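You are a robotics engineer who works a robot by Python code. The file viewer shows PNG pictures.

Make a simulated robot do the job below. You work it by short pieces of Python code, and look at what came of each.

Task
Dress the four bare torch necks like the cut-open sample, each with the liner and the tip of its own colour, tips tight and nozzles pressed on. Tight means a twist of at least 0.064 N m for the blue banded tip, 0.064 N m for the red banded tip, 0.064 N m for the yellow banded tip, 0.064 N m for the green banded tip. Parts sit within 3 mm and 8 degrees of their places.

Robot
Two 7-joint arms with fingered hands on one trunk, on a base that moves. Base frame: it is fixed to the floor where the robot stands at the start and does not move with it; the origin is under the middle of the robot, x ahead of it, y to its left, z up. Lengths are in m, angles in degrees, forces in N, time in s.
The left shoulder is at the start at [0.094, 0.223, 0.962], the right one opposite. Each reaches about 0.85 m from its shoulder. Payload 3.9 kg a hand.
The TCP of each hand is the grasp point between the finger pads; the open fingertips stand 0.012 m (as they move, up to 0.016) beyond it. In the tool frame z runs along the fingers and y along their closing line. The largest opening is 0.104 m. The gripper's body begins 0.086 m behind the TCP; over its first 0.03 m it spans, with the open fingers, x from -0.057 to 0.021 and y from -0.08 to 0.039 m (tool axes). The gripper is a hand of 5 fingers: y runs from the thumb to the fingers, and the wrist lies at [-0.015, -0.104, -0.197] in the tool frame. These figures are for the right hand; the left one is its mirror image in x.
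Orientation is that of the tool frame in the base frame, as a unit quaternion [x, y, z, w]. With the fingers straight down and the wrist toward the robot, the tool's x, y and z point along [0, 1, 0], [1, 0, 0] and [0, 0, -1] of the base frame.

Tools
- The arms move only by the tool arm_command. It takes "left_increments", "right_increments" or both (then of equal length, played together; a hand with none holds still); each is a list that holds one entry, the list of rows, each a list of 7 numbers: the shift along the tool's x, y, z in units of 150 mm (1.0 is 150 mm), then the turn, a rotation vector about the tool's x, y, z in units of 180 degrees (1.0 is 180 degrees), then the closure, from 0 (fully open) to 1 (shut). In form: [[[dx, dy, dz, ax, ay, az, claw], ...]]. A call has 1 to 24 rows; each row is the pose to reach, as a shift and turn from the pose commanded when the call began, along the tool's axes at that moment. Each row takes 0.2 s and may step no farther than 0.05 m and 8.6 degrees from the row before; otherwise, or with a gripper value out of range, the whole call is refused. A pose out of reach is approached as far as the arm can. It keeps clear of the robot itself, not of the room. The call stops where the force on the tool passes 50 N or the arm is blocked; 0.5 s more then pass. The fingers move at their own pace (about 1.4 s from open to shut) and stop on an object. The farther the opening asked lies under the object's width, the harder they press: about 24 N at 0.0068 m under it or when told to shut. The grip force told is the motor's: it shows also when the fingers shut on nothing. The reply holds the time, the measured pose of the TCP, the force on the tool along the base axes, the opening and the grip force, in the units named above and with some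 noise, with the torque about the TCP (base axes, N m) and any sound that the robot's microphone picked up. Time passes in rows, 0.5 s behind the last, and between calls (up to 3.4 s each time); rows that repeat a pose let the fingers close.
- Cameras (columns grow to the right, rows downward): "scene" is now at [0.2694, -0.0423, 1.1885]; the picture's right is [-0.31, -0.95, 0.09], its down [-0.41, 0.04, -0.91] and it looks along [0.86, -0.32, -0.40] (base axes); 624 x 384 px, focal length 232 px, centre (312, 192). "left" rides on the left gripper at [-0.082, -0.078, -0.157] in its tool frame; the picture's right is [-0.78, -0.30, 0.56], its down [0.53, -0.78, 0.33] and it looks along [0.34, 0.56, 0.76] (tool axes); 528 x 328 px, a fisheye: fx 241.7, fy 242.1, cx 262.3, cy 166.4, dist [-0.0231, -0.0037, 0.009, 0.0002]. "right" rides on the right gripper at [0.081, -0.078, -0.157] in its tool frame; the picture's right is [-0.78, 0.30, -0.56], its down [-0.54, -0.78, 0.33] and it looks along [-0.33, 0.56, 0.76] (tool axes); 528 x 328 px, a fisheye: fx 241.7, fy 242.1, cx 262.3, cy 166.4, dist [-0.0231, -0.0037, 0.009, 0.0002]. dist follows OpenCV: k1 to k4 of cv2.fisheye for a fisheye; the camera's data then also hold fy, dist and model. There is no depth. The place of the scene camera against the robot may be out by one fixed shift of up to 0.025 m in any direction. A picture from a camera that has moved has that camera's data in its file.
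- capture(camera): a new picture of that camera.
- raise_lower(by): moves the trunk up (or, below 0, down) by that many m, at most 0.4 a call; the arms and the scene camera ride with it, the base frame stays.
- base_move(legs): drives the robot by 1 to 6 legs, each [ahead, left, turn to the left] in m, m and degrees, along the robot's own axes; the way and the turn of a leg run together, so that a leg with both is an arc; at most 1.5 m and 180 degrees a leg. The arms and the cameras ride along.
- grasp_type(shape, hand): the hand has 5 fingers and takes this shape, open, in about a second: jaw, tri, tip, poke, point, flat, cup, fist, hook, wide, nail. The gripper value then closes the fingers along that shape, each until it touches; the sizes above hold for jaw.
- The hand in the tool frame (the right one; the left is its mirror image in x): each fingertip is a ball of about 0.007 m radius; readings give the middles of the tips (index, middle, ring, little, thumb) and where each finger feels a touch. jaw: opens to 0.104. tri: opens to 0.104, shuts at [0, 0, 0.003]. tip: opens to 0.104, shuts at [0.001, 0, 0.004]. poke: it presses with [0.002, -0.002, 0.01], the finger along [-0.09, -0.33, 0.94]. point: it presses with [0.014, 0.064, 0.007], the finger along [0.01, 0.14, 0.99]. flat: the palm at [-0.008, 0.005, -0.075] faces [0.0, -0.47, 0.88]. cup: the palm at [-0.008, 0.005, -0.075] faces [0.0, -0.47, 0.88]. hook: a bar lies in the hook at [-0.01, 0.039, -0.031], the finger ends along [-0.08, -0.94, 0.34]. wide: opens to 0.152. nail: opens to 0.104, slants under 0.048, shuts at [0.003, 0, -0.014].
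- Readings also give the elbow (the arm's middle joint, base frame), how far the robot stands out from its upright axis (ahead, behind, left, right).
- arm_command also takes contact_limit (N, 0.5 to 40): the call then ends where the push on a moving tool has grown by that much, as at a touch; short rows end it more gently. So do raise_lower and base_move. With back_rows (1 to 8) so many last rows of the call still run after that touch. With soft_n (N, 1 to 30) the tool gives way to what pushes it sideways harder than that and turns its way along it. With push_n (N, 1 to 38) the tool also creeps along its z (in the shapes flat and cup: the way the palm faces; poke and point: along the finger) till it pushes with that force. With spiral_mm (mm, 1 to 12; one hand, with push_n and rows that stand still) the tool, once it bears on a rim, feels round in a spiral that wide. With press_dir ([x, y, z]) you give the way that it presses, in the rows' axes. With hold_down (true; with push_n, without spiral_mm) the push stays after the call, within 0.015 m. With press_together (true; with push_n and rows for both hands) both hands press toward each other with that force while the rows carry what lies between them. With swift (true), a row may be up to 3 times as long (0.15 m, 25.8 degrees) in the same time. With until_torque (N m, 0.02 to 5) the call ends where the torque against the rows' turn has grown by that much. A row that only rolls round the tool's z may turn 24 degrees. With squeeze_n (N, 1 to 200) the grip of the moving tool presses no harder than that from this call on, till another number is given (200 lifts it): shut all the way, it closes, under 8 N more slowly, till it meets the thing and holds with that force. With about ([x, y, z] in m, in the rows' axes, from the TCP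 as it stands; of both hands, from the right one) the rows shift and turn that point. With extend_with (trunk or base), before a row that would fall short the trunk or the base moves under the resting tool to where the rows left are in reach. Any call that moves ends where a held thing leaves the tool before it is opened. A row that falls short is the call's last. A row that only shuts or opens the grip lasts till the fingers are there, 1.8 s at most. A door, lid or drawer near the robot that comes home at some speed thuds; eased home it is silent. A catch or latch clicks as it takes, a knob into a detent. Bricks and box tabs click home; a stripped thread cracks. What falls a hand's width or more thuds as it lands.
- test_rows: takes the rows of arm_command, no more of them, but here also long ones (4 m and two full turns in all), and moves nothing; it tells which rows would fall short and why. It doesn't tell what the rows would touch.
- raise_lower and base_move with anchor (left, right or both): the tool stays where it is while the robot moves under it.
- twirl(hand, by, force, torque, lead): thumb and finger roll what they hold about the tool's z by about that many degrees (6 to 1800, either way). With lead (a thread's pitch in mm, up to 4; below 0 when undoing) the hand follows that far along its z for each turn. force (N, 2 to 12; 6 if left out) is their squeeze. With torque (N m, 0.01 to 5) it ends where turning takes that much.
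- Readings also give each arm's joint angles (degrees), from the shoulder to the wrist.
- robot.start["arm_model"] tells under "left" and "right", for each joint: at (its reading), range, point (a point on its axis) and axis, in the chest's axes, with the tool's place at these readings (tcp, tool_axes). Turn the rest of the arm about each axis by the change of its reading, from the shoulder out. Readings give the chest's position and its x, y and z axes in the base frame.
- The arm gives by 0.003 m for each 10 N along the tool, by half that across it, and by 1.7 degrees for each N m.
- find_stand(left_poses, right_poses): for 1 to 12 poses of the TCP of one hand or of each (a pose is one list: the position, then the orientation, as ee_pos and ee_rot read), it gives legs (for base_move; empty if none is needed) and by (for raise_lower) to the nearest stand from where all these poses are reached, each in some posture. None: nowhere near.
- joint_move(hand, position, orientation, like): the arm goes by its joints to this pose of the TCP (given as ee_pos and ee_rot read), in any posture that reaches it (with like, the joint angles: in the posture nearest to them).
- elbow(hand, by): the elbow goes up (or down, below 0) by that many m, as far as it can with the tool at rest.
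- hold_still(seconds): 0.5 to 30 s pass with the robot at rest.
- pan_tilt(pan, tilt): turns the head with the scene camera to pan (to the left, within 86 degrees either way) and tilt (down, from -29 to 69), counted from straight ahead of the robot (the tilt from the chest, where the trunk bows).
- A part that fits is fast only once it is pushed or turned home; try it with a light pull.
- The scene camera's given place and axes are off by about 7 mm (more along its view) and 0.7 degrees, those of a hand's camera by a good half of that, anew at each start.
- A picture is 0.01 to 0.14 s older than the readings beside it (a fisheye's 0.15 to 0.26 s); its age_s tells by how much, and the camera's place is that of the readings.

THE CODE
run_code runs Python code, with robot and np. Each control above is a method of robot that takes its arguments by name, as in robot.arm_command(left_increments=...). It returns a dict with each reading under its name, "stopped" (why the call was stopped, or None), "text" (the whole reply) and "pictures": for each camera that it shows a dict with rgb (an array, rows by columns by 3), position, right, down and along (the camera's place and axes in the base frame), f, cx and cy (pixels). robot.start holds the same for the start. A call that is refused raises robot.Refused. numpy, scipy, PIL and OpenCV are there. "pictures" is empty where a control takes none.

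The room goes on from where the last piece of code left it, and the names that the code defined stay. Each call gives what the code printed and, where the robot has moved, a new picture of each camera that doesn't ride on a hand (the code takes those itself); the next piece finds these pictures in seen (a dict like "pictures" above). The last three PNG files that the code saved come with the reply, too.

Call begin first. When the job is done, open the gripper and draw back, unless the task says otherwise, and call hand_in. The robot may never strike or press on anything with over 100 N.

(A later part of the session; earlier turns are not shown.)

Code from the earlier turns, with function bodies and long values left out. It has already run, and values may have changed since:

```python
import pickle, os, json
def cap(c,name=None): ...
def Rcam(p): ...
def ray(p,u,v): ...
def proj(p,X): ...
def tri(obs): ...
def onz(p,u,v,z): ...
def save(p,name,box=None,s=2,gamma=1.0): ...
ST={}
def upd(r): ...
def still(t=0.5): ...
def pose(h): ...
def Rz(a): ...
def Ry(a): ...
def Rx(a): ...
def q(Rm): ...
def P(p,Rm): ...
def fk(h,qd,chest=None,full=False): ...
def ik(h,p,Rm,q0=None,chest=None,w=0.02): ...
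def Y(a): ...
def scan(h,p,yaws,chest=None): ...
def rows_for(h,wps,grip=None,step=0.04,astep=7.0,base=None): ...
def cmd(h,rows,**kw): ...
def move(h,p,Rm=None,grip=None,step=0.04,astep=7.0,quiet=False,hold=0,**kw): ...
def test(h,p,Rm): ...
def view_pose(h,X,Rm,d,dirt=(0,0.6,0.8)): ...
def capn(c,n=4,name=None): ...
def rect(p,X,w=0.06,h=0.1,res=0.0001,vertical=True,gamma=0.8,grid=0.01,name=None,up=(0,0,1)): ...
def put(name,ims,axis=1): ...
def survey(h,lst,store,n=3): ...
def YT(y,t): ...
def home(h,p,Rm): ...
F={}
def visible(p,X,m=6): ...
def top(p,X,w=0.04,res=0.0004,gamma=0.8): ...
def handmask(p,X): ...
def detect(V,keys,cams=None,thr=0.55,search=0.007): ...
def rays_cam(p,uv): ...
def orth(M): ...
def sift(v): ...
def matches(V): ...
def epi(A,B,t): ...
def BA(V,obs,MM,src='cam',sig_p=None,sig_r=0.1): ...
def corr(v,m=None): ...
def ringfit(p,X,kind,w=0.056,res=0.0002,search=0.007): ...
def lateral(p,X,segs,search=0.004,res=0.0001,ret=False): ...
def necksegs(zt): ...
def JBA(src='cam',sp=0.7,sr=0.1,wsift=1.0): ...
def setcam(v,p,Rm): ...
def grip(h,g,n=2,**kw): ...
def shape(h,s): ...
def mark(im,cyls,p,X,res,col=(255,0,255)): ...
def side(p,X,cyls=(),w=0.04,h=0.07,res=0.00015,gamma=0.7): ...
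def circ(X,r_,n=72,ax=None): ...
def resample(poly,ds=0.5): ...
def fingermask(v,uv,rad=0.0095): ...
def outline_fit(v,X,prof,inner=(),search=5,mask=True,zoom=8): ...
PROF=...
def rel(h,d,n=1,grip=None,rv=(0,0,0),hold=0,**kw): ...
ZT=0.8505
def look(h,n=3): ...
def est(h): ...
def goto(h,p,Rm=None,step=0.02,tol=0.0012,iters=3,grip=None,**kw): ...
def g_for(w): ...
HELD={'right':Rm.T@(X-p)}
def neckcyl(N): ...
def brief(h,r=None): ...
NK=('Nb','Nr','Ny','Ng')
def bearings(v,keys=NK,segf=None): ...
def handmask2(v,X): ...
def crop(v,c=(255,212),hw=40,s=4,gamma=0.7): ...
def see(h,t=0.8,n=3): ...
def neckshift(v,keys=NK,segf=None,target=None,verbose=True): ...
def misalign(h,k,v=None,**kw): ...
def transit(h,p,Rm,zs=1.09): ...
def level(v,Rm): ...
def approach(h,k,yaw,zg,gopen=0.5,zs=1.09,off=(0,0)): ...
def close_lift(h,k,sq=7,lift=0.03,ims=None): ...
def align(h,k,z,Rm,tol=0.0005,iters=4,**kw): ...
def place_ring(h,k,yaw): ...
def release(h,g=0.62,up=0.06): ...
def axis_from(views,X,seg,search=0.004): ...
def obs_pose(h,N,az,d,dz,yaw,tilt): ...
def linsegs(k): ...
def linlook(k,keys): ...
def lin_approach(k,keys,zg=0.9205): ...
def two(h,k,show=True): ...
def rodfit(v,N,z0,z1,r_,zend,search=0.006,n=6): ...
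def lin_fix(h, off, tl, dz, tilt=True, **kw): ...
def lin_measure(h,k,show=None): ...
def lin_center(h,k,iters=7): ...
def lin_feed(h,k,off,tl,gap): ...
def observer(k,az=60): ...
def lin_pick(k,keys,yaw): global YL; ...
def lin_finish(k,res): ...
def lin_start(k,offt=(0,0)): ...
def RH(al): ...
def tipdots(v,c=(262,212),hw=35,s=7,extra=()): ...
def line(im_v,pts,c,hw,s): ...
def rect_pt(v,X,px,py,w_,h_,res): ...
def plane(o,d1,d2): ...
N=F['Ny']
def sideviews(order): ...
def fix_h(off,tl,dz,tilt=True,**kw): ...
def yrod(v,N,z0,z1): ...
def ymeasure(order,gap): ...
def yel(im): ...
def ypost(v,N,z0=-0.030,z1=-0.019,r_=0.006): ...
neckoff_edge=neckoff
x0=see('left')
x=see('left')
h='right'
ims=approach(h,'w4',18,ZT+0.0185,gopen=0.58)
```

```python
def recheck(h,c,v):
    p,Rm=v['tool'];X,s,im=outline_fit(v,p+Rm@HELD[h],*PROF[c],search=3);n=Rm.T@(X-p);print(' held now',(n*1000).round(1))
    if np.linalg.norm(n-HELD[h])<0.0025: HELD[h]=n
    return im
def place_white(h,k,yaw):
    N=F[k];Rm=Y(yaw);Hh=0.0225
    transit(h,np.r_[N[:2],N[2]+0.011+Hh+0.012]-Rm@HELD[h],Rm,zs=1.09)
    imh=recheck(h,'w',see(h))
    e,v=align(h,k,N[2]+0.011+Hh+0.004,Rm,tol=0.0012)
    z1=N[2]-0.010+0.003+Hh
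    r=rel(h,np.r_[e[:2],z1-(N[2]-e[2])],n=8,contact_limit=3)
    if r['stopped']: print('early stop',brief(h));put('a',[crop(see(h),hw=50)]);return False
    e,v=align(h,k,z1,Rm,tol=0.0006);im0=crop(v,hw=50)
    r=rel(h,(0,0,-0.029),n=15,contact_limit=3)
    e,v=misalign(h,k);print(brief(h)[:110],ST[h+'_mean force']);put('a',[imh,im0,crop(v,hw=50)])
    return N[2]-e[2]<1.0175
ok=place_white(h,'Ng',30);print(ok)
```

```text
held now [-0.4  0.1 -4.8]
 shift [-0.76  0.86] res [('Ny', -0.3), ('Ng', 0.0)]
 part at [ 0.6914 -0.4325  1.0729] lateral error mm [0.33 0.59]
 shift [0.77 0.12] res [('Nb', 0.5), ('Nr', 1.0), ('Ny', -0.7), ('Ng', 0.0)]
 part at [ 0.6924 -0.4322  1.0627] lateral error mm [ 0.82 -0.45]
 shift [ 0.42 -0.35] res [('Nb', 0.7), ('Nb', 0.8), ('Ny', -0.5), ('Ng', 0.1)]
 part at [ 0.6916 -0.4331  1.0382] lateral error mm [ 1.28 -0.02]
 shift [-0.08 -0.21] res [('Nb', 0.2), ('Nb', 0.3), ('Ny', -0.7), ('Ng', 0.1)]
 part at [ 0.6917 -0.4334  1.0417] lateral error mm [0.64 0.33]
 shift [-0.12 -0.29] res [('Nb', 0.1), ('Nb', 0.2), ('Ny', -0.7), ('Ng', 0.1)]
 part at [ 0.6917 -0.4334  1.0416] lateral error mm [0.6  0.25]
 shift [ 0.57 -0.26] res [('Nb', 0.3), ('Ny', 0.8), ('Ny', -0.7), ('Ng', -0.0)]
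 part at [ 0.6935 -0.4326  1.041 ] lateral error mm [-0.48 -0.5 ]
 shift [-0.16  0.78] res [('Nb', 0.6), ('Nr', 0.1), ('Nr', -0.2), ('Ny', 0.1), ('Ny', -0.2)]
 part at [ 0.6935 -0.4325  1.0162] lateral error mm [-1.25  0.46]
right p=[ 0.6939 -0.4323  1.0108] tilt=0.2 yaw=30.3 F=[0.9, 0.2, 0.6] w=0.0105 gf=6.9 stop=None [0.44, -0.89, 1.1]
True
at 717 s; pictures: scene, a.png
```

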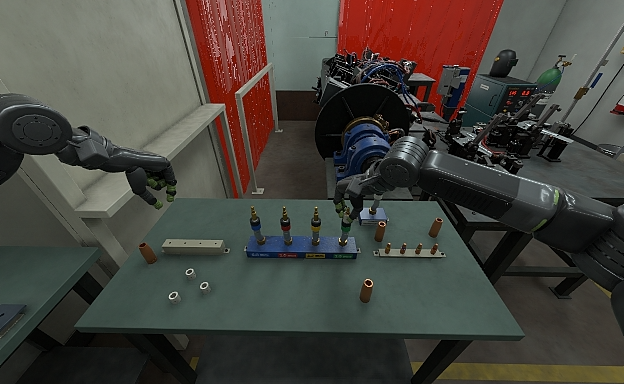

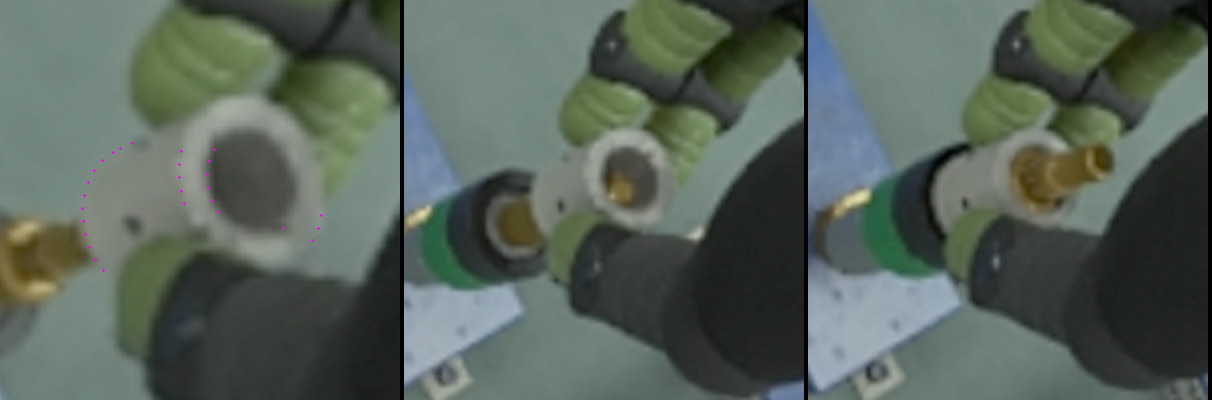

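```python
release(h,0.66,0.07)
transit('right',(0.62,-0.60,1.10),Y(25))
h='left';shape(h,'tri');grip(h,0.45)
ims=approach(h,'w3',-25,ZT+0.0185,gopen=0.58,zs=1.05)
v=close_lift(h,'w3',ims=ims);os.replace('a.png','b.png')
if 0.009<ST[h+'_width']<0.022 and np.linalg.norm(HELD[h][:2])<0.003:
    ok=place_white(h,'Ny',-35);print(ok)
    if ok: release(h,0.66,0.07)
```

```text
w3 [ 0.6172 -0.0619  0.873 ] 1.48
  left [ -1.7   0.6 -13.7]
  left [ 0.3  0.7 -0. ]
left p=[ 0.6174 -0.0637  0.8678] tilt=0.2 yaw=-25.4 F=[-0.2, -0.7, -0.2] w=0.013 gf=6.8 stop=None [[-0.0048, 0.0081, 0.005], [0.0053, 0.0092, 0.0031], None, None, [-0.0005, -0.0081, 0.0028]]
held [ 0.8  3.  -4. ] left p=[ 0.617  -0.0628  0.8968] tilt=0.2 yaw=-25.4 F=[0.4, 0.3, -0.1] w=0.013 gf=6.9 stop=None
at 738 s; pictures: scene, b.png
```

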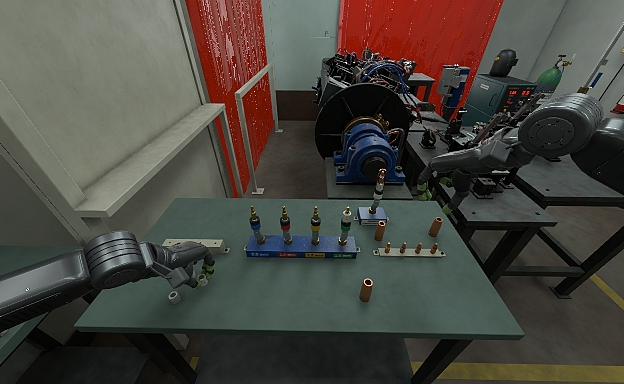

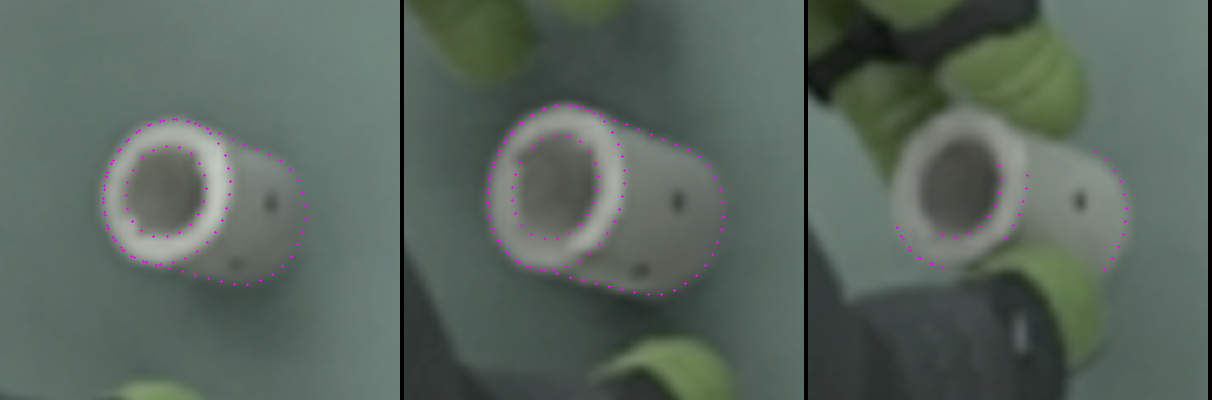

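```python
shape('right','tip');grip('right',0.9);observer('Ny')
N=F['Ny'];Rm=Y(-35);HELD[h]=np.array([0.0003,0.0015,-0.0045])
transit(h,np.r_[N[:2],N[2]+0.011+0.0225+0.008]-Rm@HELD[h],Rm,zs=1.09)
e,v=misalign(h,'Ny');w=look('right');zt=N[2]-e[2]
put('a',[side(x,N+[0,0,0.01],[(*N[:2],zt,.01),(*N[:2],zt-0.0225,.01)],w=0.05,h=0.1,res=0.00013) for x in(v,w)]);
```

```text
right p=[ 0.7582 -0.5124  1.068 ] tilt=26.0 yaw=34.9 F=[-0.5, -0.5, 0.5] w=0.0096 gf=0.0 stop=None [76.3, 50.8, -70.5, 89.7, 87.4, -35.1, -7.1]
 shift [-0.13  1.79] res [('Ny', -0.1), ('Ng', 2.4), ('Ng', -0.2)]
 part at [ 0.7001 -0.3508  1.0677] lateral error mm [ 1.24 -0.35]
at 752 s; pictures: scene, a.png
```

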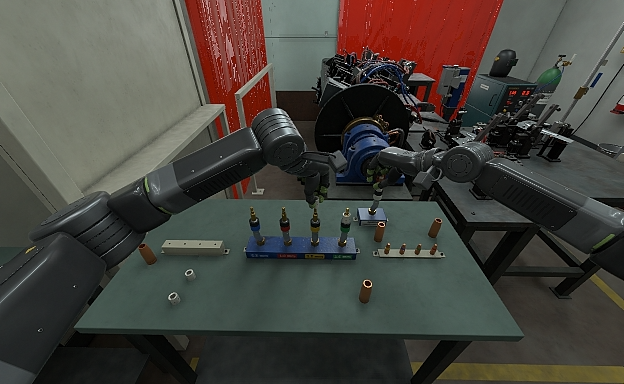

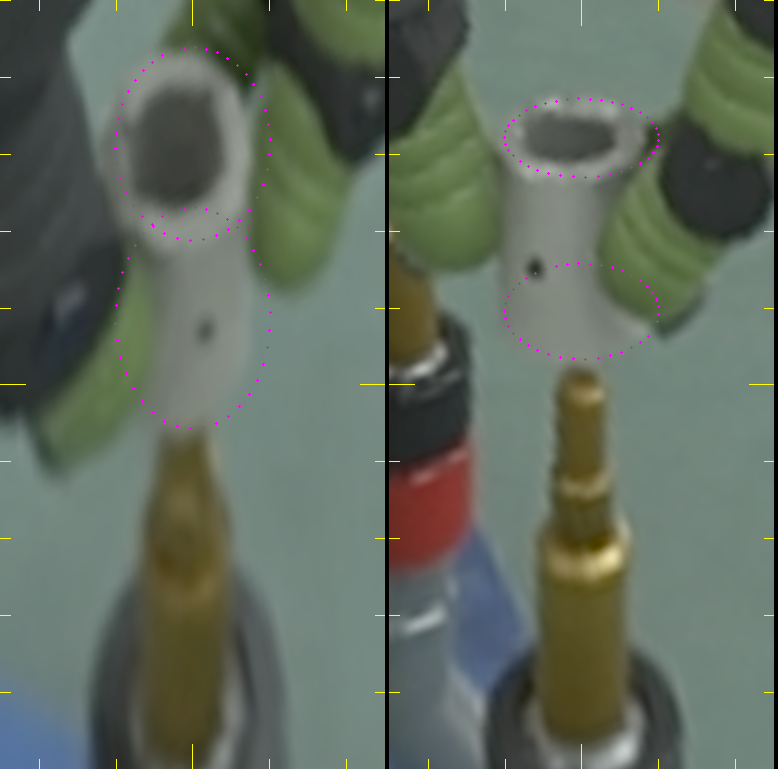

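```python
def held_ring(h,c,v):
    p,Rm=v['tool'];X,s,im=ringfit(v,p+Rm@HELD[h],c,search=0.004);return Rm.T@(X-p),s,im
print(held_ring(h,'w',v)[:2],HELD[h])
def necksegs2(k):
    zt=F[k][2];st=STAGE[k]
    col=(zt-0.063,zt-0.050,0.013)
    if st=='b': return [(zt-0.028,zt-0.014,0.006),col]
    if st=='w': return [(zt-0.028,zt-0.014,0.010),col]
    return [(zt-0.028,zt-0.012,0.0125),col] if st=='n' else [(zt-0.028,zt-0.014,0.010),col]
STAGE={'Nb':'b','Nr':'b','Ny':'b','Ng':'w'}
_ns=neckshift
def neckshift(v,keys=NK,segf=None,target=None,verbose=True):
    return _ns(v,keys,segf or necksegs2,target,verbose)
def white_down(h,k,yaw):
    N=F[k];Rm=Y(yaw);Hh=0.0225
    e,v=align(h,k,N[2]+0.011+Hh+0.004,Rm,tol=0.0012)
    z1=N[2]-0.010+0.003+Hh
    r=rel(h,np.r_[e[:2],z1-(N[2]-e[2])],n=8,contact_limit=3)
    if r['stopped']: print('early stop',brief(h));put('a',[crop(see(h),hw=50)]);return False
    e,v=align(h,k,z1,Rm,tol=0.0006);w=look('right' if h=='left' else 'left');im0=side(w,N+[0,0,-0.01],[],w=0.05,h=0.08,res=0.00016)
    r=rel(h,(0,0,-0.029),n=15,contact_limit=3)
    e,v=misalign(h,k);print(brief(h)[:110],ST[h+'_mean force']);w=look('right' if h=='left' else 'left')
    put('a',[im0,side(w,N+[0,0,-0.01],[],w=0.05,h=0.08,res=0.00016),crop(v,hw=50)])
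    return N[2]-e[2]<1.0178
ok=white_down(h,'Ny',-35);print(ok)
if ok: release(h,0.66,0.07);STAGE['Ny']='w'
```

```text
(array([-0.0001,  0.002 , -0.0045]), 0.6920076608657837) [ 0.0003  0.0015 -0.0045]
 shift [0.26 1.81] res [('Ny', -0.1), ('Ng', -0.2), ('Ng', 0.0)]
 part at [ 0.7001 -0.3508  1.0678] lateral error mm [ 1.63 -0.27]
 shift [0.4  0.07] res [('Nr', 0.5), ('Ny', -0.1), ('Ng', 0.0)]
 part at [ 0.7015 -0.3525  1.0635] lateral error mm [ 0.43 -0.33]
 shift [0.77 1.07] res [('Nr', 0.8), ('Ny', -0.1), ('Ng', -0.1)]
 part at [ 0.7019 -0.3525  1.042 ] lateral error mm [0.4  0.66]
 shift [0.78 0.51] res [('Nr', 1.1), ('Ny', -0.1), ('Ng', -0.1)]
 part at [ 0.7019 -0.352   1.0409] lateral error mm [ 0.38 -0.37]
 shift [1.22 0.28] res [('Nr', 0.2), ('Ng', -0.2)]
 part at [ 0.7017 -0.3526  1.0165] lateral error mm [ 1.02 -0.02]
left p=[ 0.7008 -0.3529  1.0115] tilt=0.1 yaw=-35.0 F=[-0.2, -0.5, 1.3] w=0.0112 gf=6.8 stop=None [-0.62, 0.01, 1.82]
True
at 766 s; pictures: scene, a.png
```

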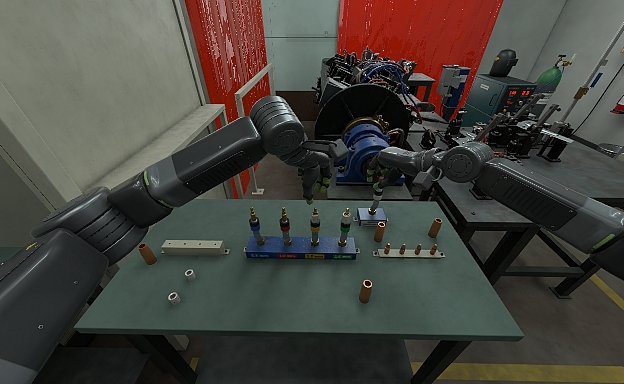

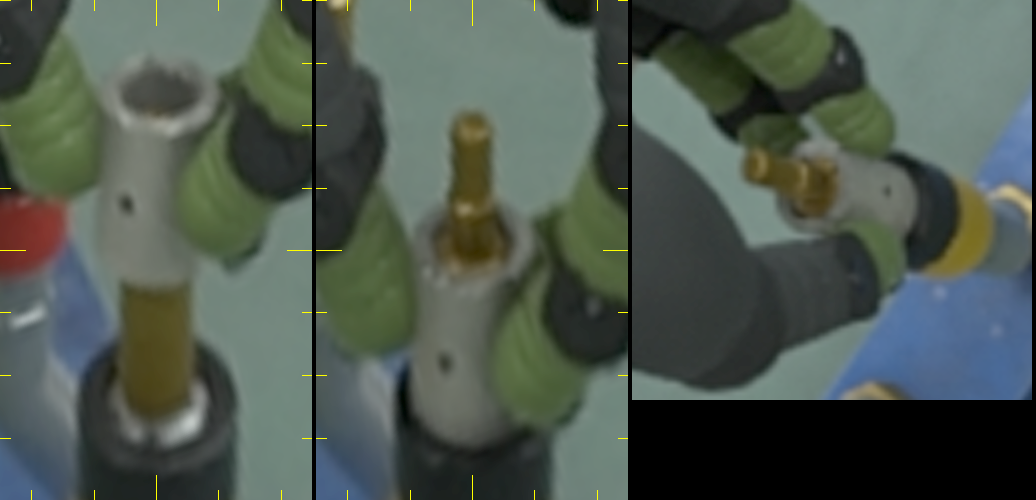

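```python
def white_left(kw,k):
    h='left';grip(h,0.45)
    ims=approach(h,kw,-25,ZT+0.0185,gopen=0.58,zs=1.08)
    v=close_lift(h,kw,ims=ims);os.replace('a.png','b.png')
    if not(0.009<ST[h+'_width']<0.022 and np.linalg.norm(HELD[h][:2])<0.004): return False
    observer(k)
    N=F[k];Rm=Y(-35);HELD[h]=np.r_[0.0003,0.0015,HELD[h][2]]
    transit(h,np.r_[N[:2],N[2]+0.011+0.0225+0.008]-Rm@HELD[h],Rm,zs=1.09)
    v=see(h);n,s,im=held_ring(h,'w',v);print('ring fit',n,s)
    if s>0.5: HELD[h][:2]=0.5*(n[:2]+[0.0004,-0.0005])+0.5*HELD[h][:2]
    ok=white_down(h,k,-35)
    if ok: release(h,0.66,0.07);STAGE[k]='w'
    return ok
print(white_left('w2','Nr'))
```

```text
w2 [ 0.6624 -0.0112  0.873 ] 1.56
  left [ -0.6  -1.8 -12.5]
  left [-1.  -1.3  0.5]
  left [0.5 0.3 0.3]
left p=[ 0.6613 -0.0123  0.8683] tilt=0.2 yaw=-25.1 F=[-0.1, 0.5, -0.3] w=0.0117 gf=7.2 stop=None [[-0.007, 0.0056, 0.0037], [0.0062, 0.0065, 0.004], None, None, [0.0, -0.0097, 0.0031]]
held [ 0.2  0.8 -4.3] left p=[ 0.6601 -0.0141  0.8968] tilt=0.2 yaw=-25.1 F=[-0.2, 0.0, -0.1] w=0.0118 gf=7.2 stop=None
right p=[ 0.7695 -0.4333  1.0665] tilt=26.3 yaw=35.2 F=[0.6, -0.3, 0.1] w=0.0096 gf=0.0 stop=None [78.8, 42.3, -74.7, 91.4, 70.9, -34.4, 11.4]
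ring fit [ 0.0003  0.0012 -0.0043] 0.6957228183746338
 shift [0.51 0.31] res [('Nb', 0.3), ('Nr', -0.1), ('Ny', -0.1), ('Ny', 0.1), ('Ng', 0.1), ('Ng', -0.1)]
 part at [ 0.7088 -0.2746  1.0686] lateral error mm [2.1  1.65]
 shift [1.07 0.14] res [('Nb', 0.3), ('Nr', -0.1), ('Ny', -2.0), ('Ny', 0.1), ('Ng', -0.1), ('Ng', -0.1)]
 part at [ 0.7103 -0.2713  1.0627] lateral error mm [ 1.17 -1.83]
 shift [0.84 0.12] res [('Nb', 0.4), ('Nr', -0.1), ('Ny', -1.7), ('Ny', 0.1), ('Ng', -0.1), ('Ng', 0.0)]
 part at [ 0.7112 -0.2735  1.0626] lateral error mm [0.08 0.44]
 shift [0.56 0.89] res [('Nb', 0.0), ('Nr', -0.0), ('Ny', -2.0), ('Ny', 0.0), ('Ng', -0.0), ('Ng', -0.0)]
 part at [ 0.7114 -0.2712  1.0418] lateral error mm [-0.42 -1.11]
 shift [1.11 0.33] res [('Nb', 0.5), ('Nr', -0.1), ('Ny', -2.1), ('Ny', 0.3), ('Ng', -0.1), ('Ng', -0.1)]
 part at [ 0.7113 -0.2734  1.0414] lateral error mm [0.25 0.54]
 shift [ 1.08 -0.04] res [('Nb', 0.2), ('Ny', -0.0), ('Ng', -0.0), ('Ng', -0.0)]
 part at [ 0.7116 -0.2744  1.0171] lateral error mm [-0.08  1.12]
left p=[ 0.7106 -0.2751  1.0113] tilt=0.3 yaw=-35.2 F=[0.2, 1.4, 1.7] w=0.0117 gf=7.1 stop=None [0.56, 1.26, 1.8]
True
at 806 s; pictures: scene, b.png, a.png
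```

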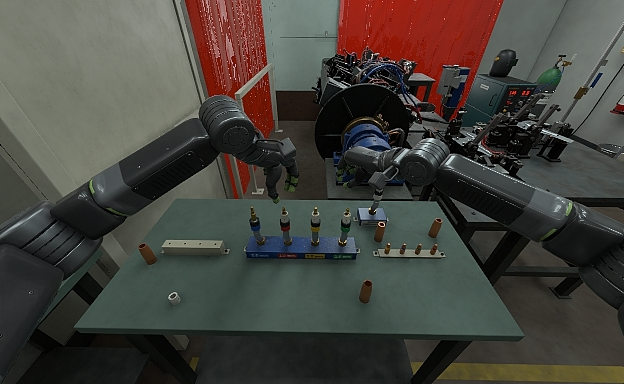

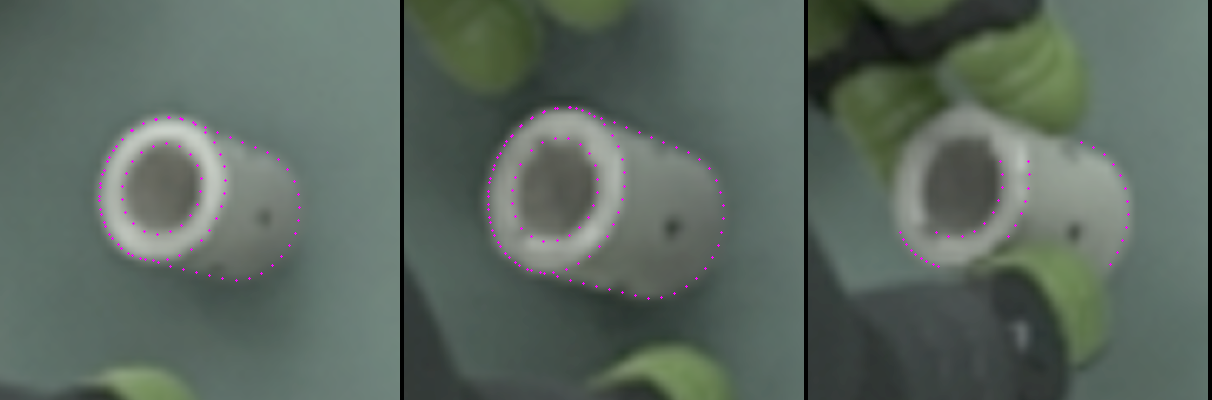

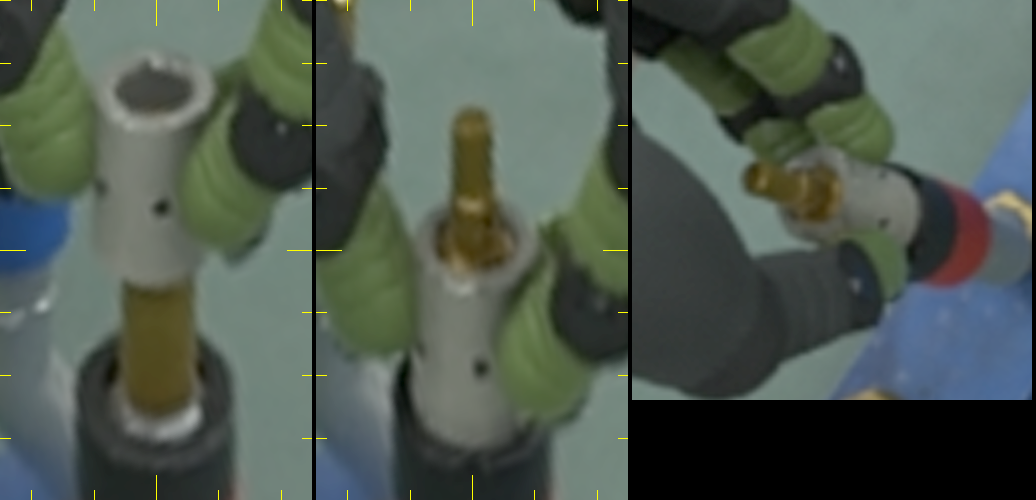

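```python
print(white_left('w1','Nb'))
```

```text
left p=[0.6002 0.0071 0.9033] tilt=0.3 yaw=-24.9 F=[-0.4, 0.1, -0.7] w=0.0551 gf=0.0 stop=None err 3.8
w1 [0.5971 0.005  0.873 ] 1.56
  left [ -0.4   0.9 -12.1]
  left [0.8 0.8 0.8]
  left [-0.2 -0.1  0.2]
left p=[0.5964 0.0042 0.8671] tilt=0.3 yaw=-24.9 F=[0.2, 0.2, 1.0] w=0.0113 gf=5.4 stop=None [[-0.0048, 0.0064, 0.0052], [0.0059, 0.0059, 0.0035], None, None, [-0.0002, -0.0108, 0.0027]]
held [-0.1 -0.9 -4.2] left p=[0.5979 0.0047 0.896 ] tilt=0.3 yaw=-24.9 F=[0.1, 0.7, -0.2] w=0.0106 gf=5.3 stop=None
right p=[ 0.7764 -0.3526  1.0671] tilt=26.2 yaw=35.1 F=[0.1, -0.1, -0.2] w=0.0096 gf=0.0 stop=None [78.3, 31.3, -74.2, 89.2, 57.7, -38.4, 23.7]
ring fit [ 0.0004 -0.0005 -0.0042] 0.766276478767395
 shift [1.34 0.77] res [('Nb', -0.3), ('Nb', 0.3), ('Nr', 0.2), ('Nr', -0.1), ('Ny', -0.4), ('Ny', 0.0), ('Ng', -0.2), ('Ng', -0.1)]
 part at [ 0.718  -0.1926  1.066 ] lateral error mm [ 2.51 -0.32]
 shift [0.78 1.07] res [('Nb', -0.0), ('Nr', 0.1), ('Nr', -0.2), ('Ny', -0.4), ('Ny', 0.1), ('Ng', 0.2), ('Ng', -0.2)]
 part at [ 0.7198 -0.1925  1.0619] lateral error mm [ 0.21 -0.07]
 shift [ 0.73 -0.  ] res [('Nb', 0.0), ('Nr', 0.0), ('Ny', -0.3), ('Ng', 0.1)]
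 part at [ 0.7201 -0.1943  1.0414] lateral error mm [-0.21  0.57]
 shift [0.94 0.03] res [('Nb', 0.0), ('Nr', 0.0), ('Ny', -0.2), ('Ng', -0.3), ('Ng', 0.2)]
 part at [ 0.7203 -0.1938  1.0412] lateral error mm [-0.21  0.2 ]
 shift [1.02 0.63] res [('Nr', 0.0), ('Ny', -0.4), ('Ng', -0.0)]
 part at [ 0.7209 -0.1935  1.0175] lateral error mm [-0.67  0.47]
left p=[ 0.7215 -0.1944  1.0119] tilt=0.1 yaw=-34.7 F=[0.2, -0.1, 1.4] w=0.0098 gf=6.9 stop=None [0.19, 0.11, 1.32]
True
at 847 s; pictures: scene, b.png, a.png
```

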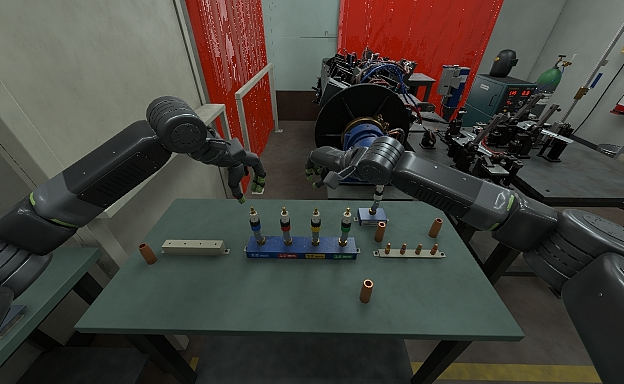

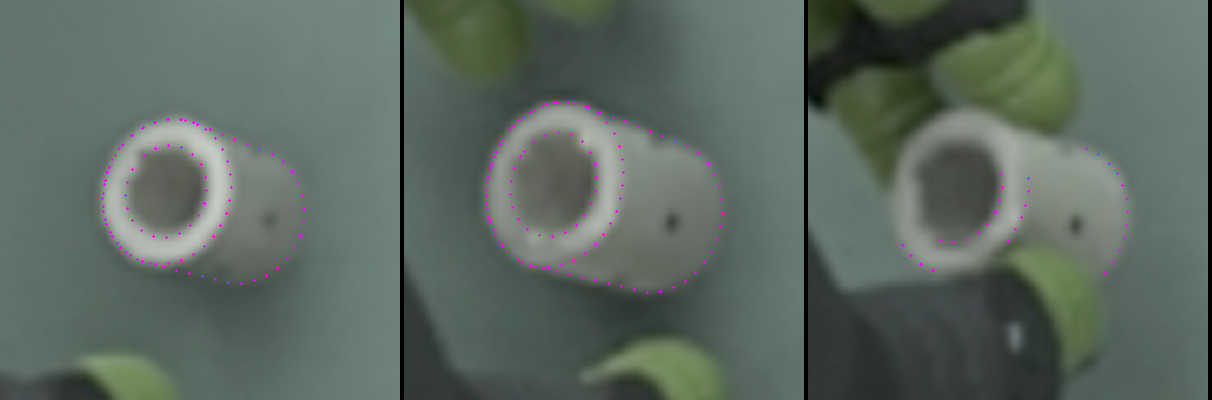

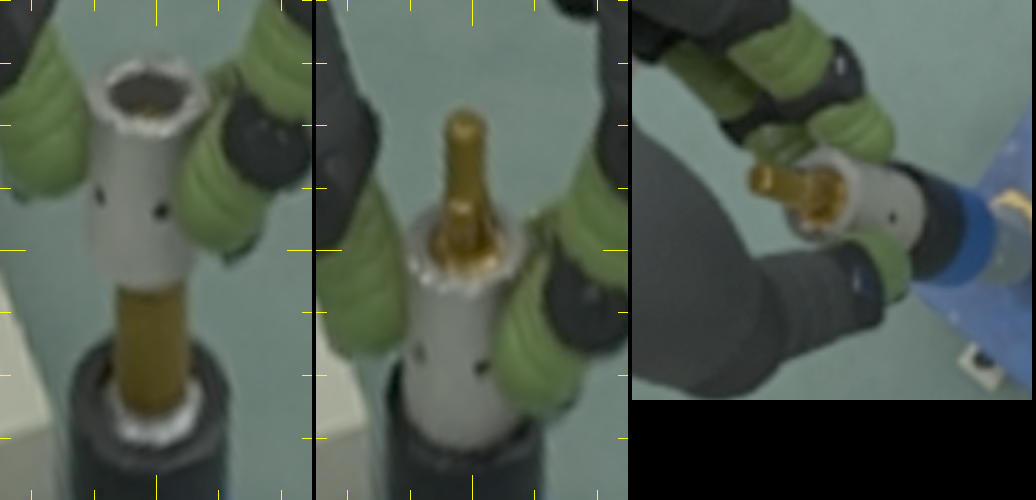

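```python
transit('left',(0.70,-0.02,1.10),Y(-35),zs=1.1)
h='right';grip(h,0.55)
TV=[]
transit(h,(0.66,-0.66,1.0),Y(20),zs=1.11);TV.append(see(h,n=5))
for p_,Rm_ in(((0.67,-0.68,0.95),Y(10)),((0.67,-0.63,0.955),Y(35)),((0.66,-0.72,0.95),YT(25,18)),((0.665,-0.70,0.95),Y(60))):
    move(h,p_,Rm_,step=0.03,quiet=True);TV.append(see(h,n=5));print(ST['right_joint angles'])
put('a',[put(None,[x['rgb'] for x in TV[1:3]]),put(None,[x['rgb'] for x in TV[3:5]])],0);
```

```text
[76.1, 65.1, -80.8, 93.2, 74.1, -49.8, 15.6]
[75.3, 60.4, -77.7, 89.0, 91.7, -52.5, -16.1]
[60.9, 74.4, -71.3, 88.7, 112.6, -29.0, -37.1]
[72.3, 56.5, -69.8, 65.0, 111.7, -71.8, -64.5]
at 864 s; pictures: scene, a.png
```

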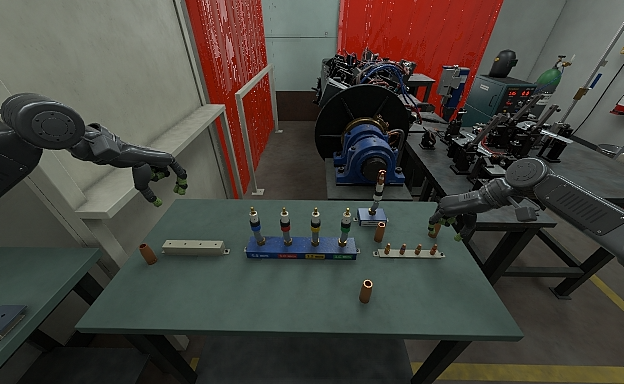

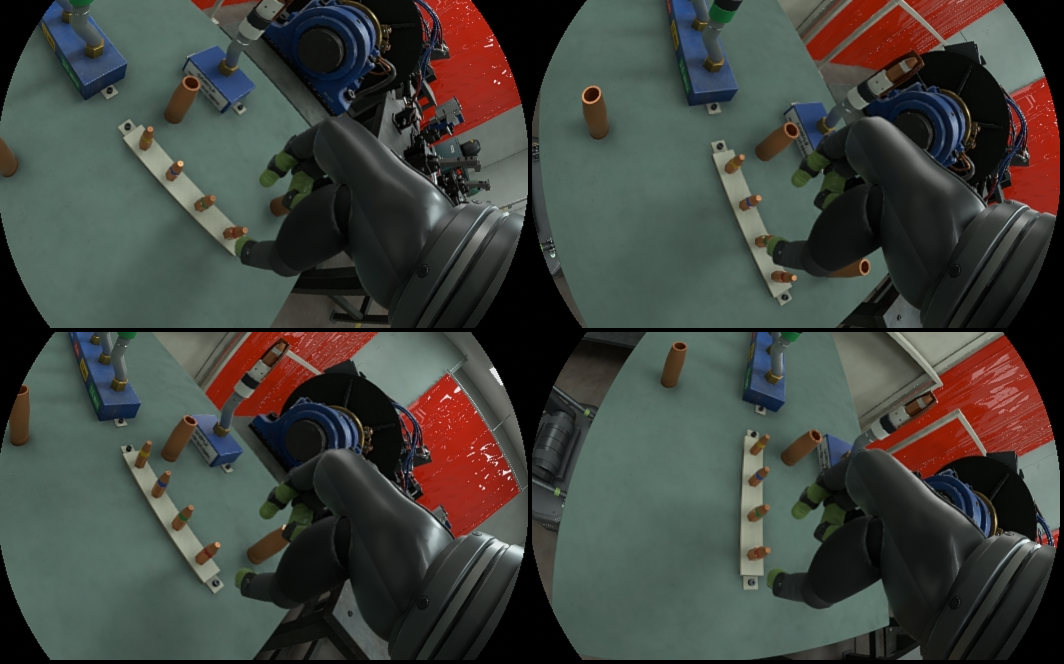

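```python
tp={'y':[(1,151,129),(2,742-532,157),(3,149,443-332),(4,768-532,438-332)],'b':[(1,181,163),(2,759-532,199),(3,168,473-332),(4,765-532,469-332)],'g':[(1,212,198),(3,191,507-332),(4,767-532,507-332)],'r':[(1,245,229),(2,795-532,278),(3,219,544-332),(4,769-532,549-332)]}
for k,o in tp.items():
    X,e=tri([(TV[i],u,v) for i,u,v in o]);Xa,r1=axis_from([TV[i] for i,u,v in o]+[TV[0]],X,(X[2]-0.034,X[2]-0.014,0.0062));print(k,X,e,Xa,r1);F['T'+k]=Xa
def tipcyl(X,zt): return [(X[0],X[1],zt+dz,r_) for dz,r_ in((0,.003),(-0.012,.006),(-0.019,.006),(-0.038,.0065))]
put('a',[side(TV[3],np.r_[F['T'+k][:2],0.878],tipcyl(F['T'+k],0.896),w=0.03,h=0.07,res=0.0001) for k in 'ybgr']);
```

```text
y [ 0.6906 -0.5653  0.8928] [0.4, 0.2, 1.6, 1.4] [ 0.689  -0.5648  0.8928] [-0.2  0.  -0.5  0.3  0.3]
b [ 0.6826 -0.6111  0.8961] [1.1, 0.9, 0.8, 1.6] [ 0.6837 -0.61    0.8961] [-0.2  0.1 -0.8  0.6  0.4]
g [ 0.6786 -0.6551  0.895 ] [0.7, 0.9, 1.0] [ 0.678  -0.6551  0.895 ] [ 0.1 -1.1  0.8  0.3]
r [ 0.6736 -0.7002  0.8972] [0.9, 0.7, 0.1, 0.6] [ 0.6729 -0.6999  0.8972] [-0.1  0.1 -1.2  0.9  0.4]
at 864 s; pictures: a.png
```

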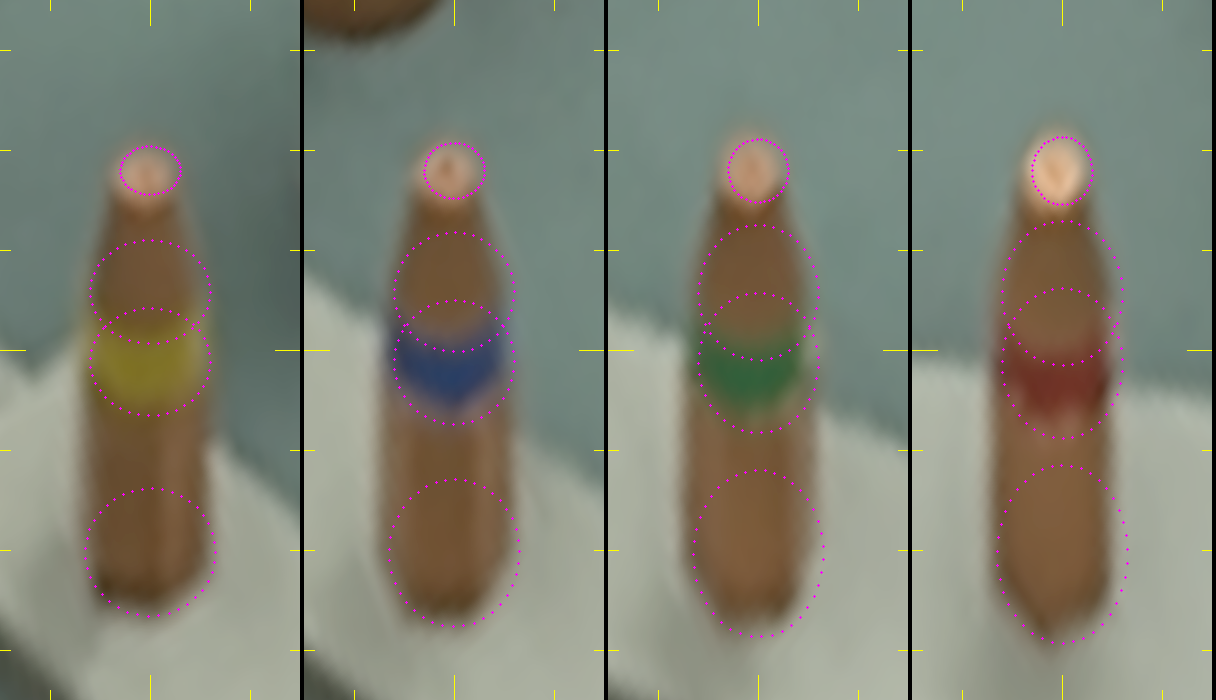

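```python
ZTT=0.8958;TL=0.038
for k in 'ybgr': F['T'+k][2]=ZTT
TPROF=([(0,0.0031),(-0.012,0.006),(-0.019,0.0062),(-0.038,0.0062)],[])
def tipsegs(k): return [(0.861,0.882,0.0062)]
def observerL(k,dz=0.15,az=-75):
    p_,Rm_=obs_pose('left',F[k],az,0.21,dz,-50,24)
    transit('left',p_,Rm_,zs=1.10);print(brief('left'),ST['left_joint angles'])
def tip_approach(k,keys,yaw,zg=0.858+0.016+0.0035):
    h='right';Rm=Y(yaw);o=Rm@np.array([0.0005,0,0])
    transit(h,F[k]+[0,0,0.018],Rm,zs=0.96 if pose(h)[0][1]<-0.56 else 1.11)
    for it in range(6):
        v=see(h);s=_ns(v,keys,tipsegs,k,False);X2,sc,im=outline_fit(v,F[k],*TPROF,search=4);X=(F[k]+s+X2)/2 if len(keys)>1 else X2
        d=np.r_[X[:2],zg]-o-v['tool'][0];print('  rows',(s*1000).round(1),'outline',((X2-F[k])*1000).round(1),'left (tool axes)',(Rm.T@d*1000).round(1))
        if np.linalg.norm(d[:2])<0.0006 and abs(d[2])<0.0012 or it==5: break
        rv=level(v,Rm);rv=rv if np.linalg.norm(rv)>0.5 else np.zeros(3)
        r=rel(h,d,n=int(abs(d[2])/0.005)+1,rv=rv,grip=0.66,contact_limit=3)
        if r['stopped']: print(r['stopped']);break
    return v,im
observerL('Nb')
grip('right',0.62)
v,im=tip_approach('Tb',['Ty','Tb','Tg','Tr'],5);put('a',[im]);save(v,'b')
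```

```text
left p=[ 0.8184 -0.0381  1.0663] tilt=24.6 yaw=-49.9 F=[-0.6, -0.1, -0.2] w=0.0342 gf=0.0 stop=None [61.0, 49.4, -37.6, 71.4, 98.5, -58.8, -40.3]
  rows [ 0.1 -0.   0. ] outline [-1.2  1.   0. ] left (tool axes) [-1.5 -0.1 38.2]
  rows [ 0.7 -0.7  0. ] outline [-0.6  0.   0. ] left (tool axes) [0.5 0.  0.2]
at 876 s; pictures: scene, a.png, b.png
```

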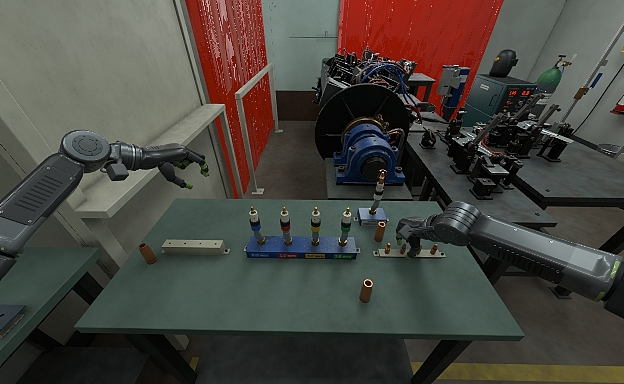

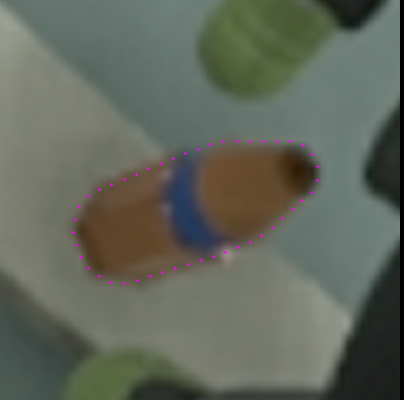

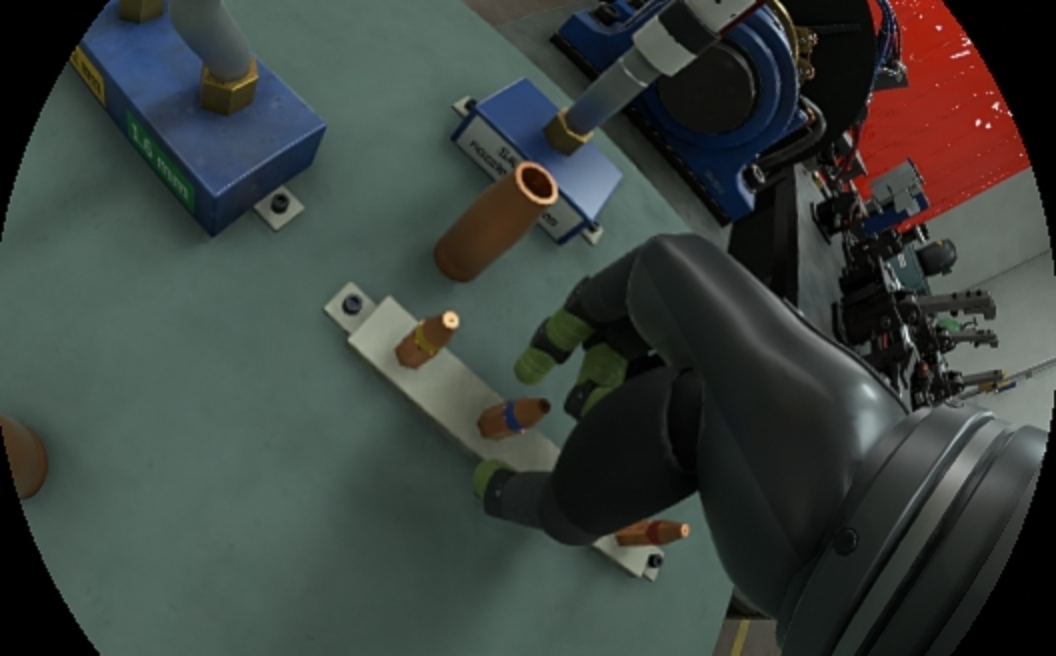

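```python
def tip_lift(k):
    h='right';z0=look(h,1)['tool'][0][2]
    grip(h,0.8,1);r=grip(h,1.0,3,squeeze_n=7);v2=see(h);z1=v2['tool'][0][2];print(brief(h),ST['right_mean force'],ST.get('right_touch'))
    r=rel(h,(0,0,0.035),n=10,contact_limit=4);v=see(h);print(brief(h),ST.get('right_touch'))
    p,Rm=v['tool'];X,s,im=outline_fit(v,p+[0,0,ZTT-(z0+z1)/2],*TPROF,search=4);HELD[h]=Rm.T@(X-p);print('held',(HELD[h]*1000).round(1))
    put('a',[crop(v2,(256,212),33,6),crop(v,(250,215),40,5),im])
tip_lift('Tb')
```

```text
right p=[ 0.6836 -0.6123  0.877 ] tilt=0.2 yaw=4.9 F=[1.5, -0.8, -0.4] w=0.0079 gf=7.7 stop=None [0.9, -0.25, 0.1] [[0.0009, 0.0054, 0.0048], None, None, None, [0.002, -0.0064, 0.0013]]
right p=[ 0.6815 -0.612   0.9124] tilt=0.1 yaw=4.9 F=[-0.2, -0.1, -0.4] w=0.0078 gf=6.8 stop=None [[0.0006, 0.0057, 0.0042], None, None, None, [0.0023, -0.0069, 0.0033]]
held [  1.9  -1.4 -18. ]
at 883 s; pictures: scene, a.png
```

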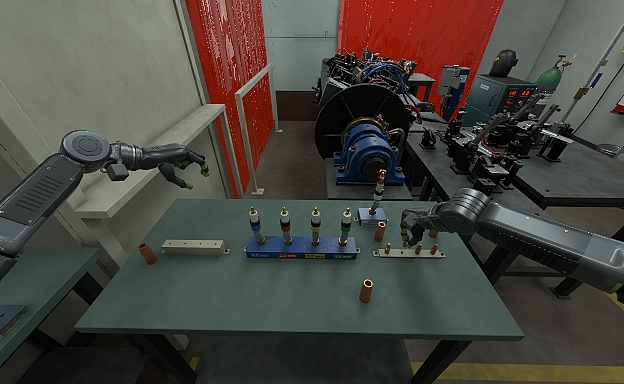

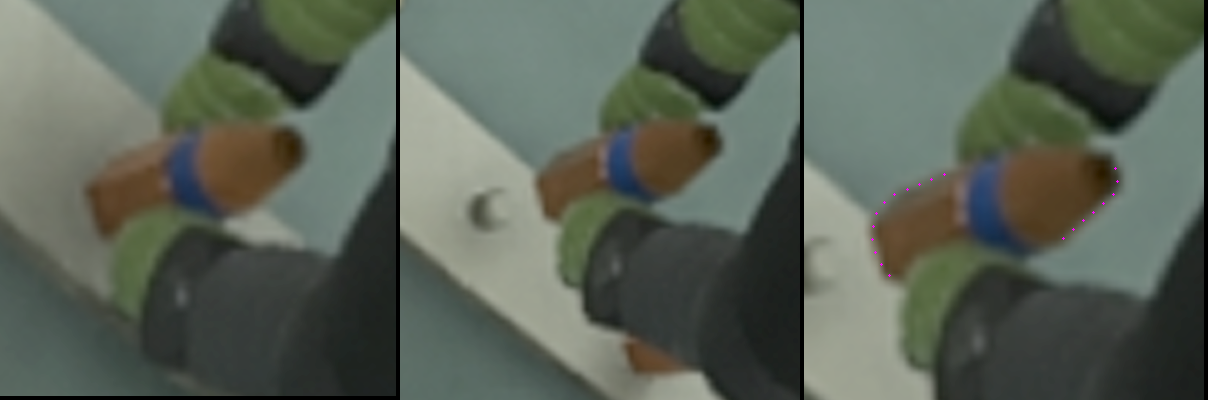

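```python
N=F['Nb'];Rm=Y(30);h='right'
transit(h,np.r_[N[:2],N[2]+0.011+0.007+TL]-Rm@HELD[h],Rm,zs=1.10);print(ST['right_joint angles'])
e,v=misalign(h,'Nb');w=look('left');zt=N[2]-e[2]
put('a',[side(x,N+[0,0,0.01],tipcyl(N,zt),w=0.05,h=0.12,res=0.00013) for x in(v,w)]);save(w,'b')
```

```text
[91.6, 1.1, -81.9, 71.3, 66.3, -67.7, 37.4]
 shift [-1.15 -1.03] res [('Nb', -0.1), ('Nb', 0.1), ('Nr', 2.2), ('Nr', 0.2)]
 part at [ 0.7186 -0.1944  1.0815] lateral error mm [-0.59 -0.34]
at 890 s; pictures: scene, a.png, b.png
```

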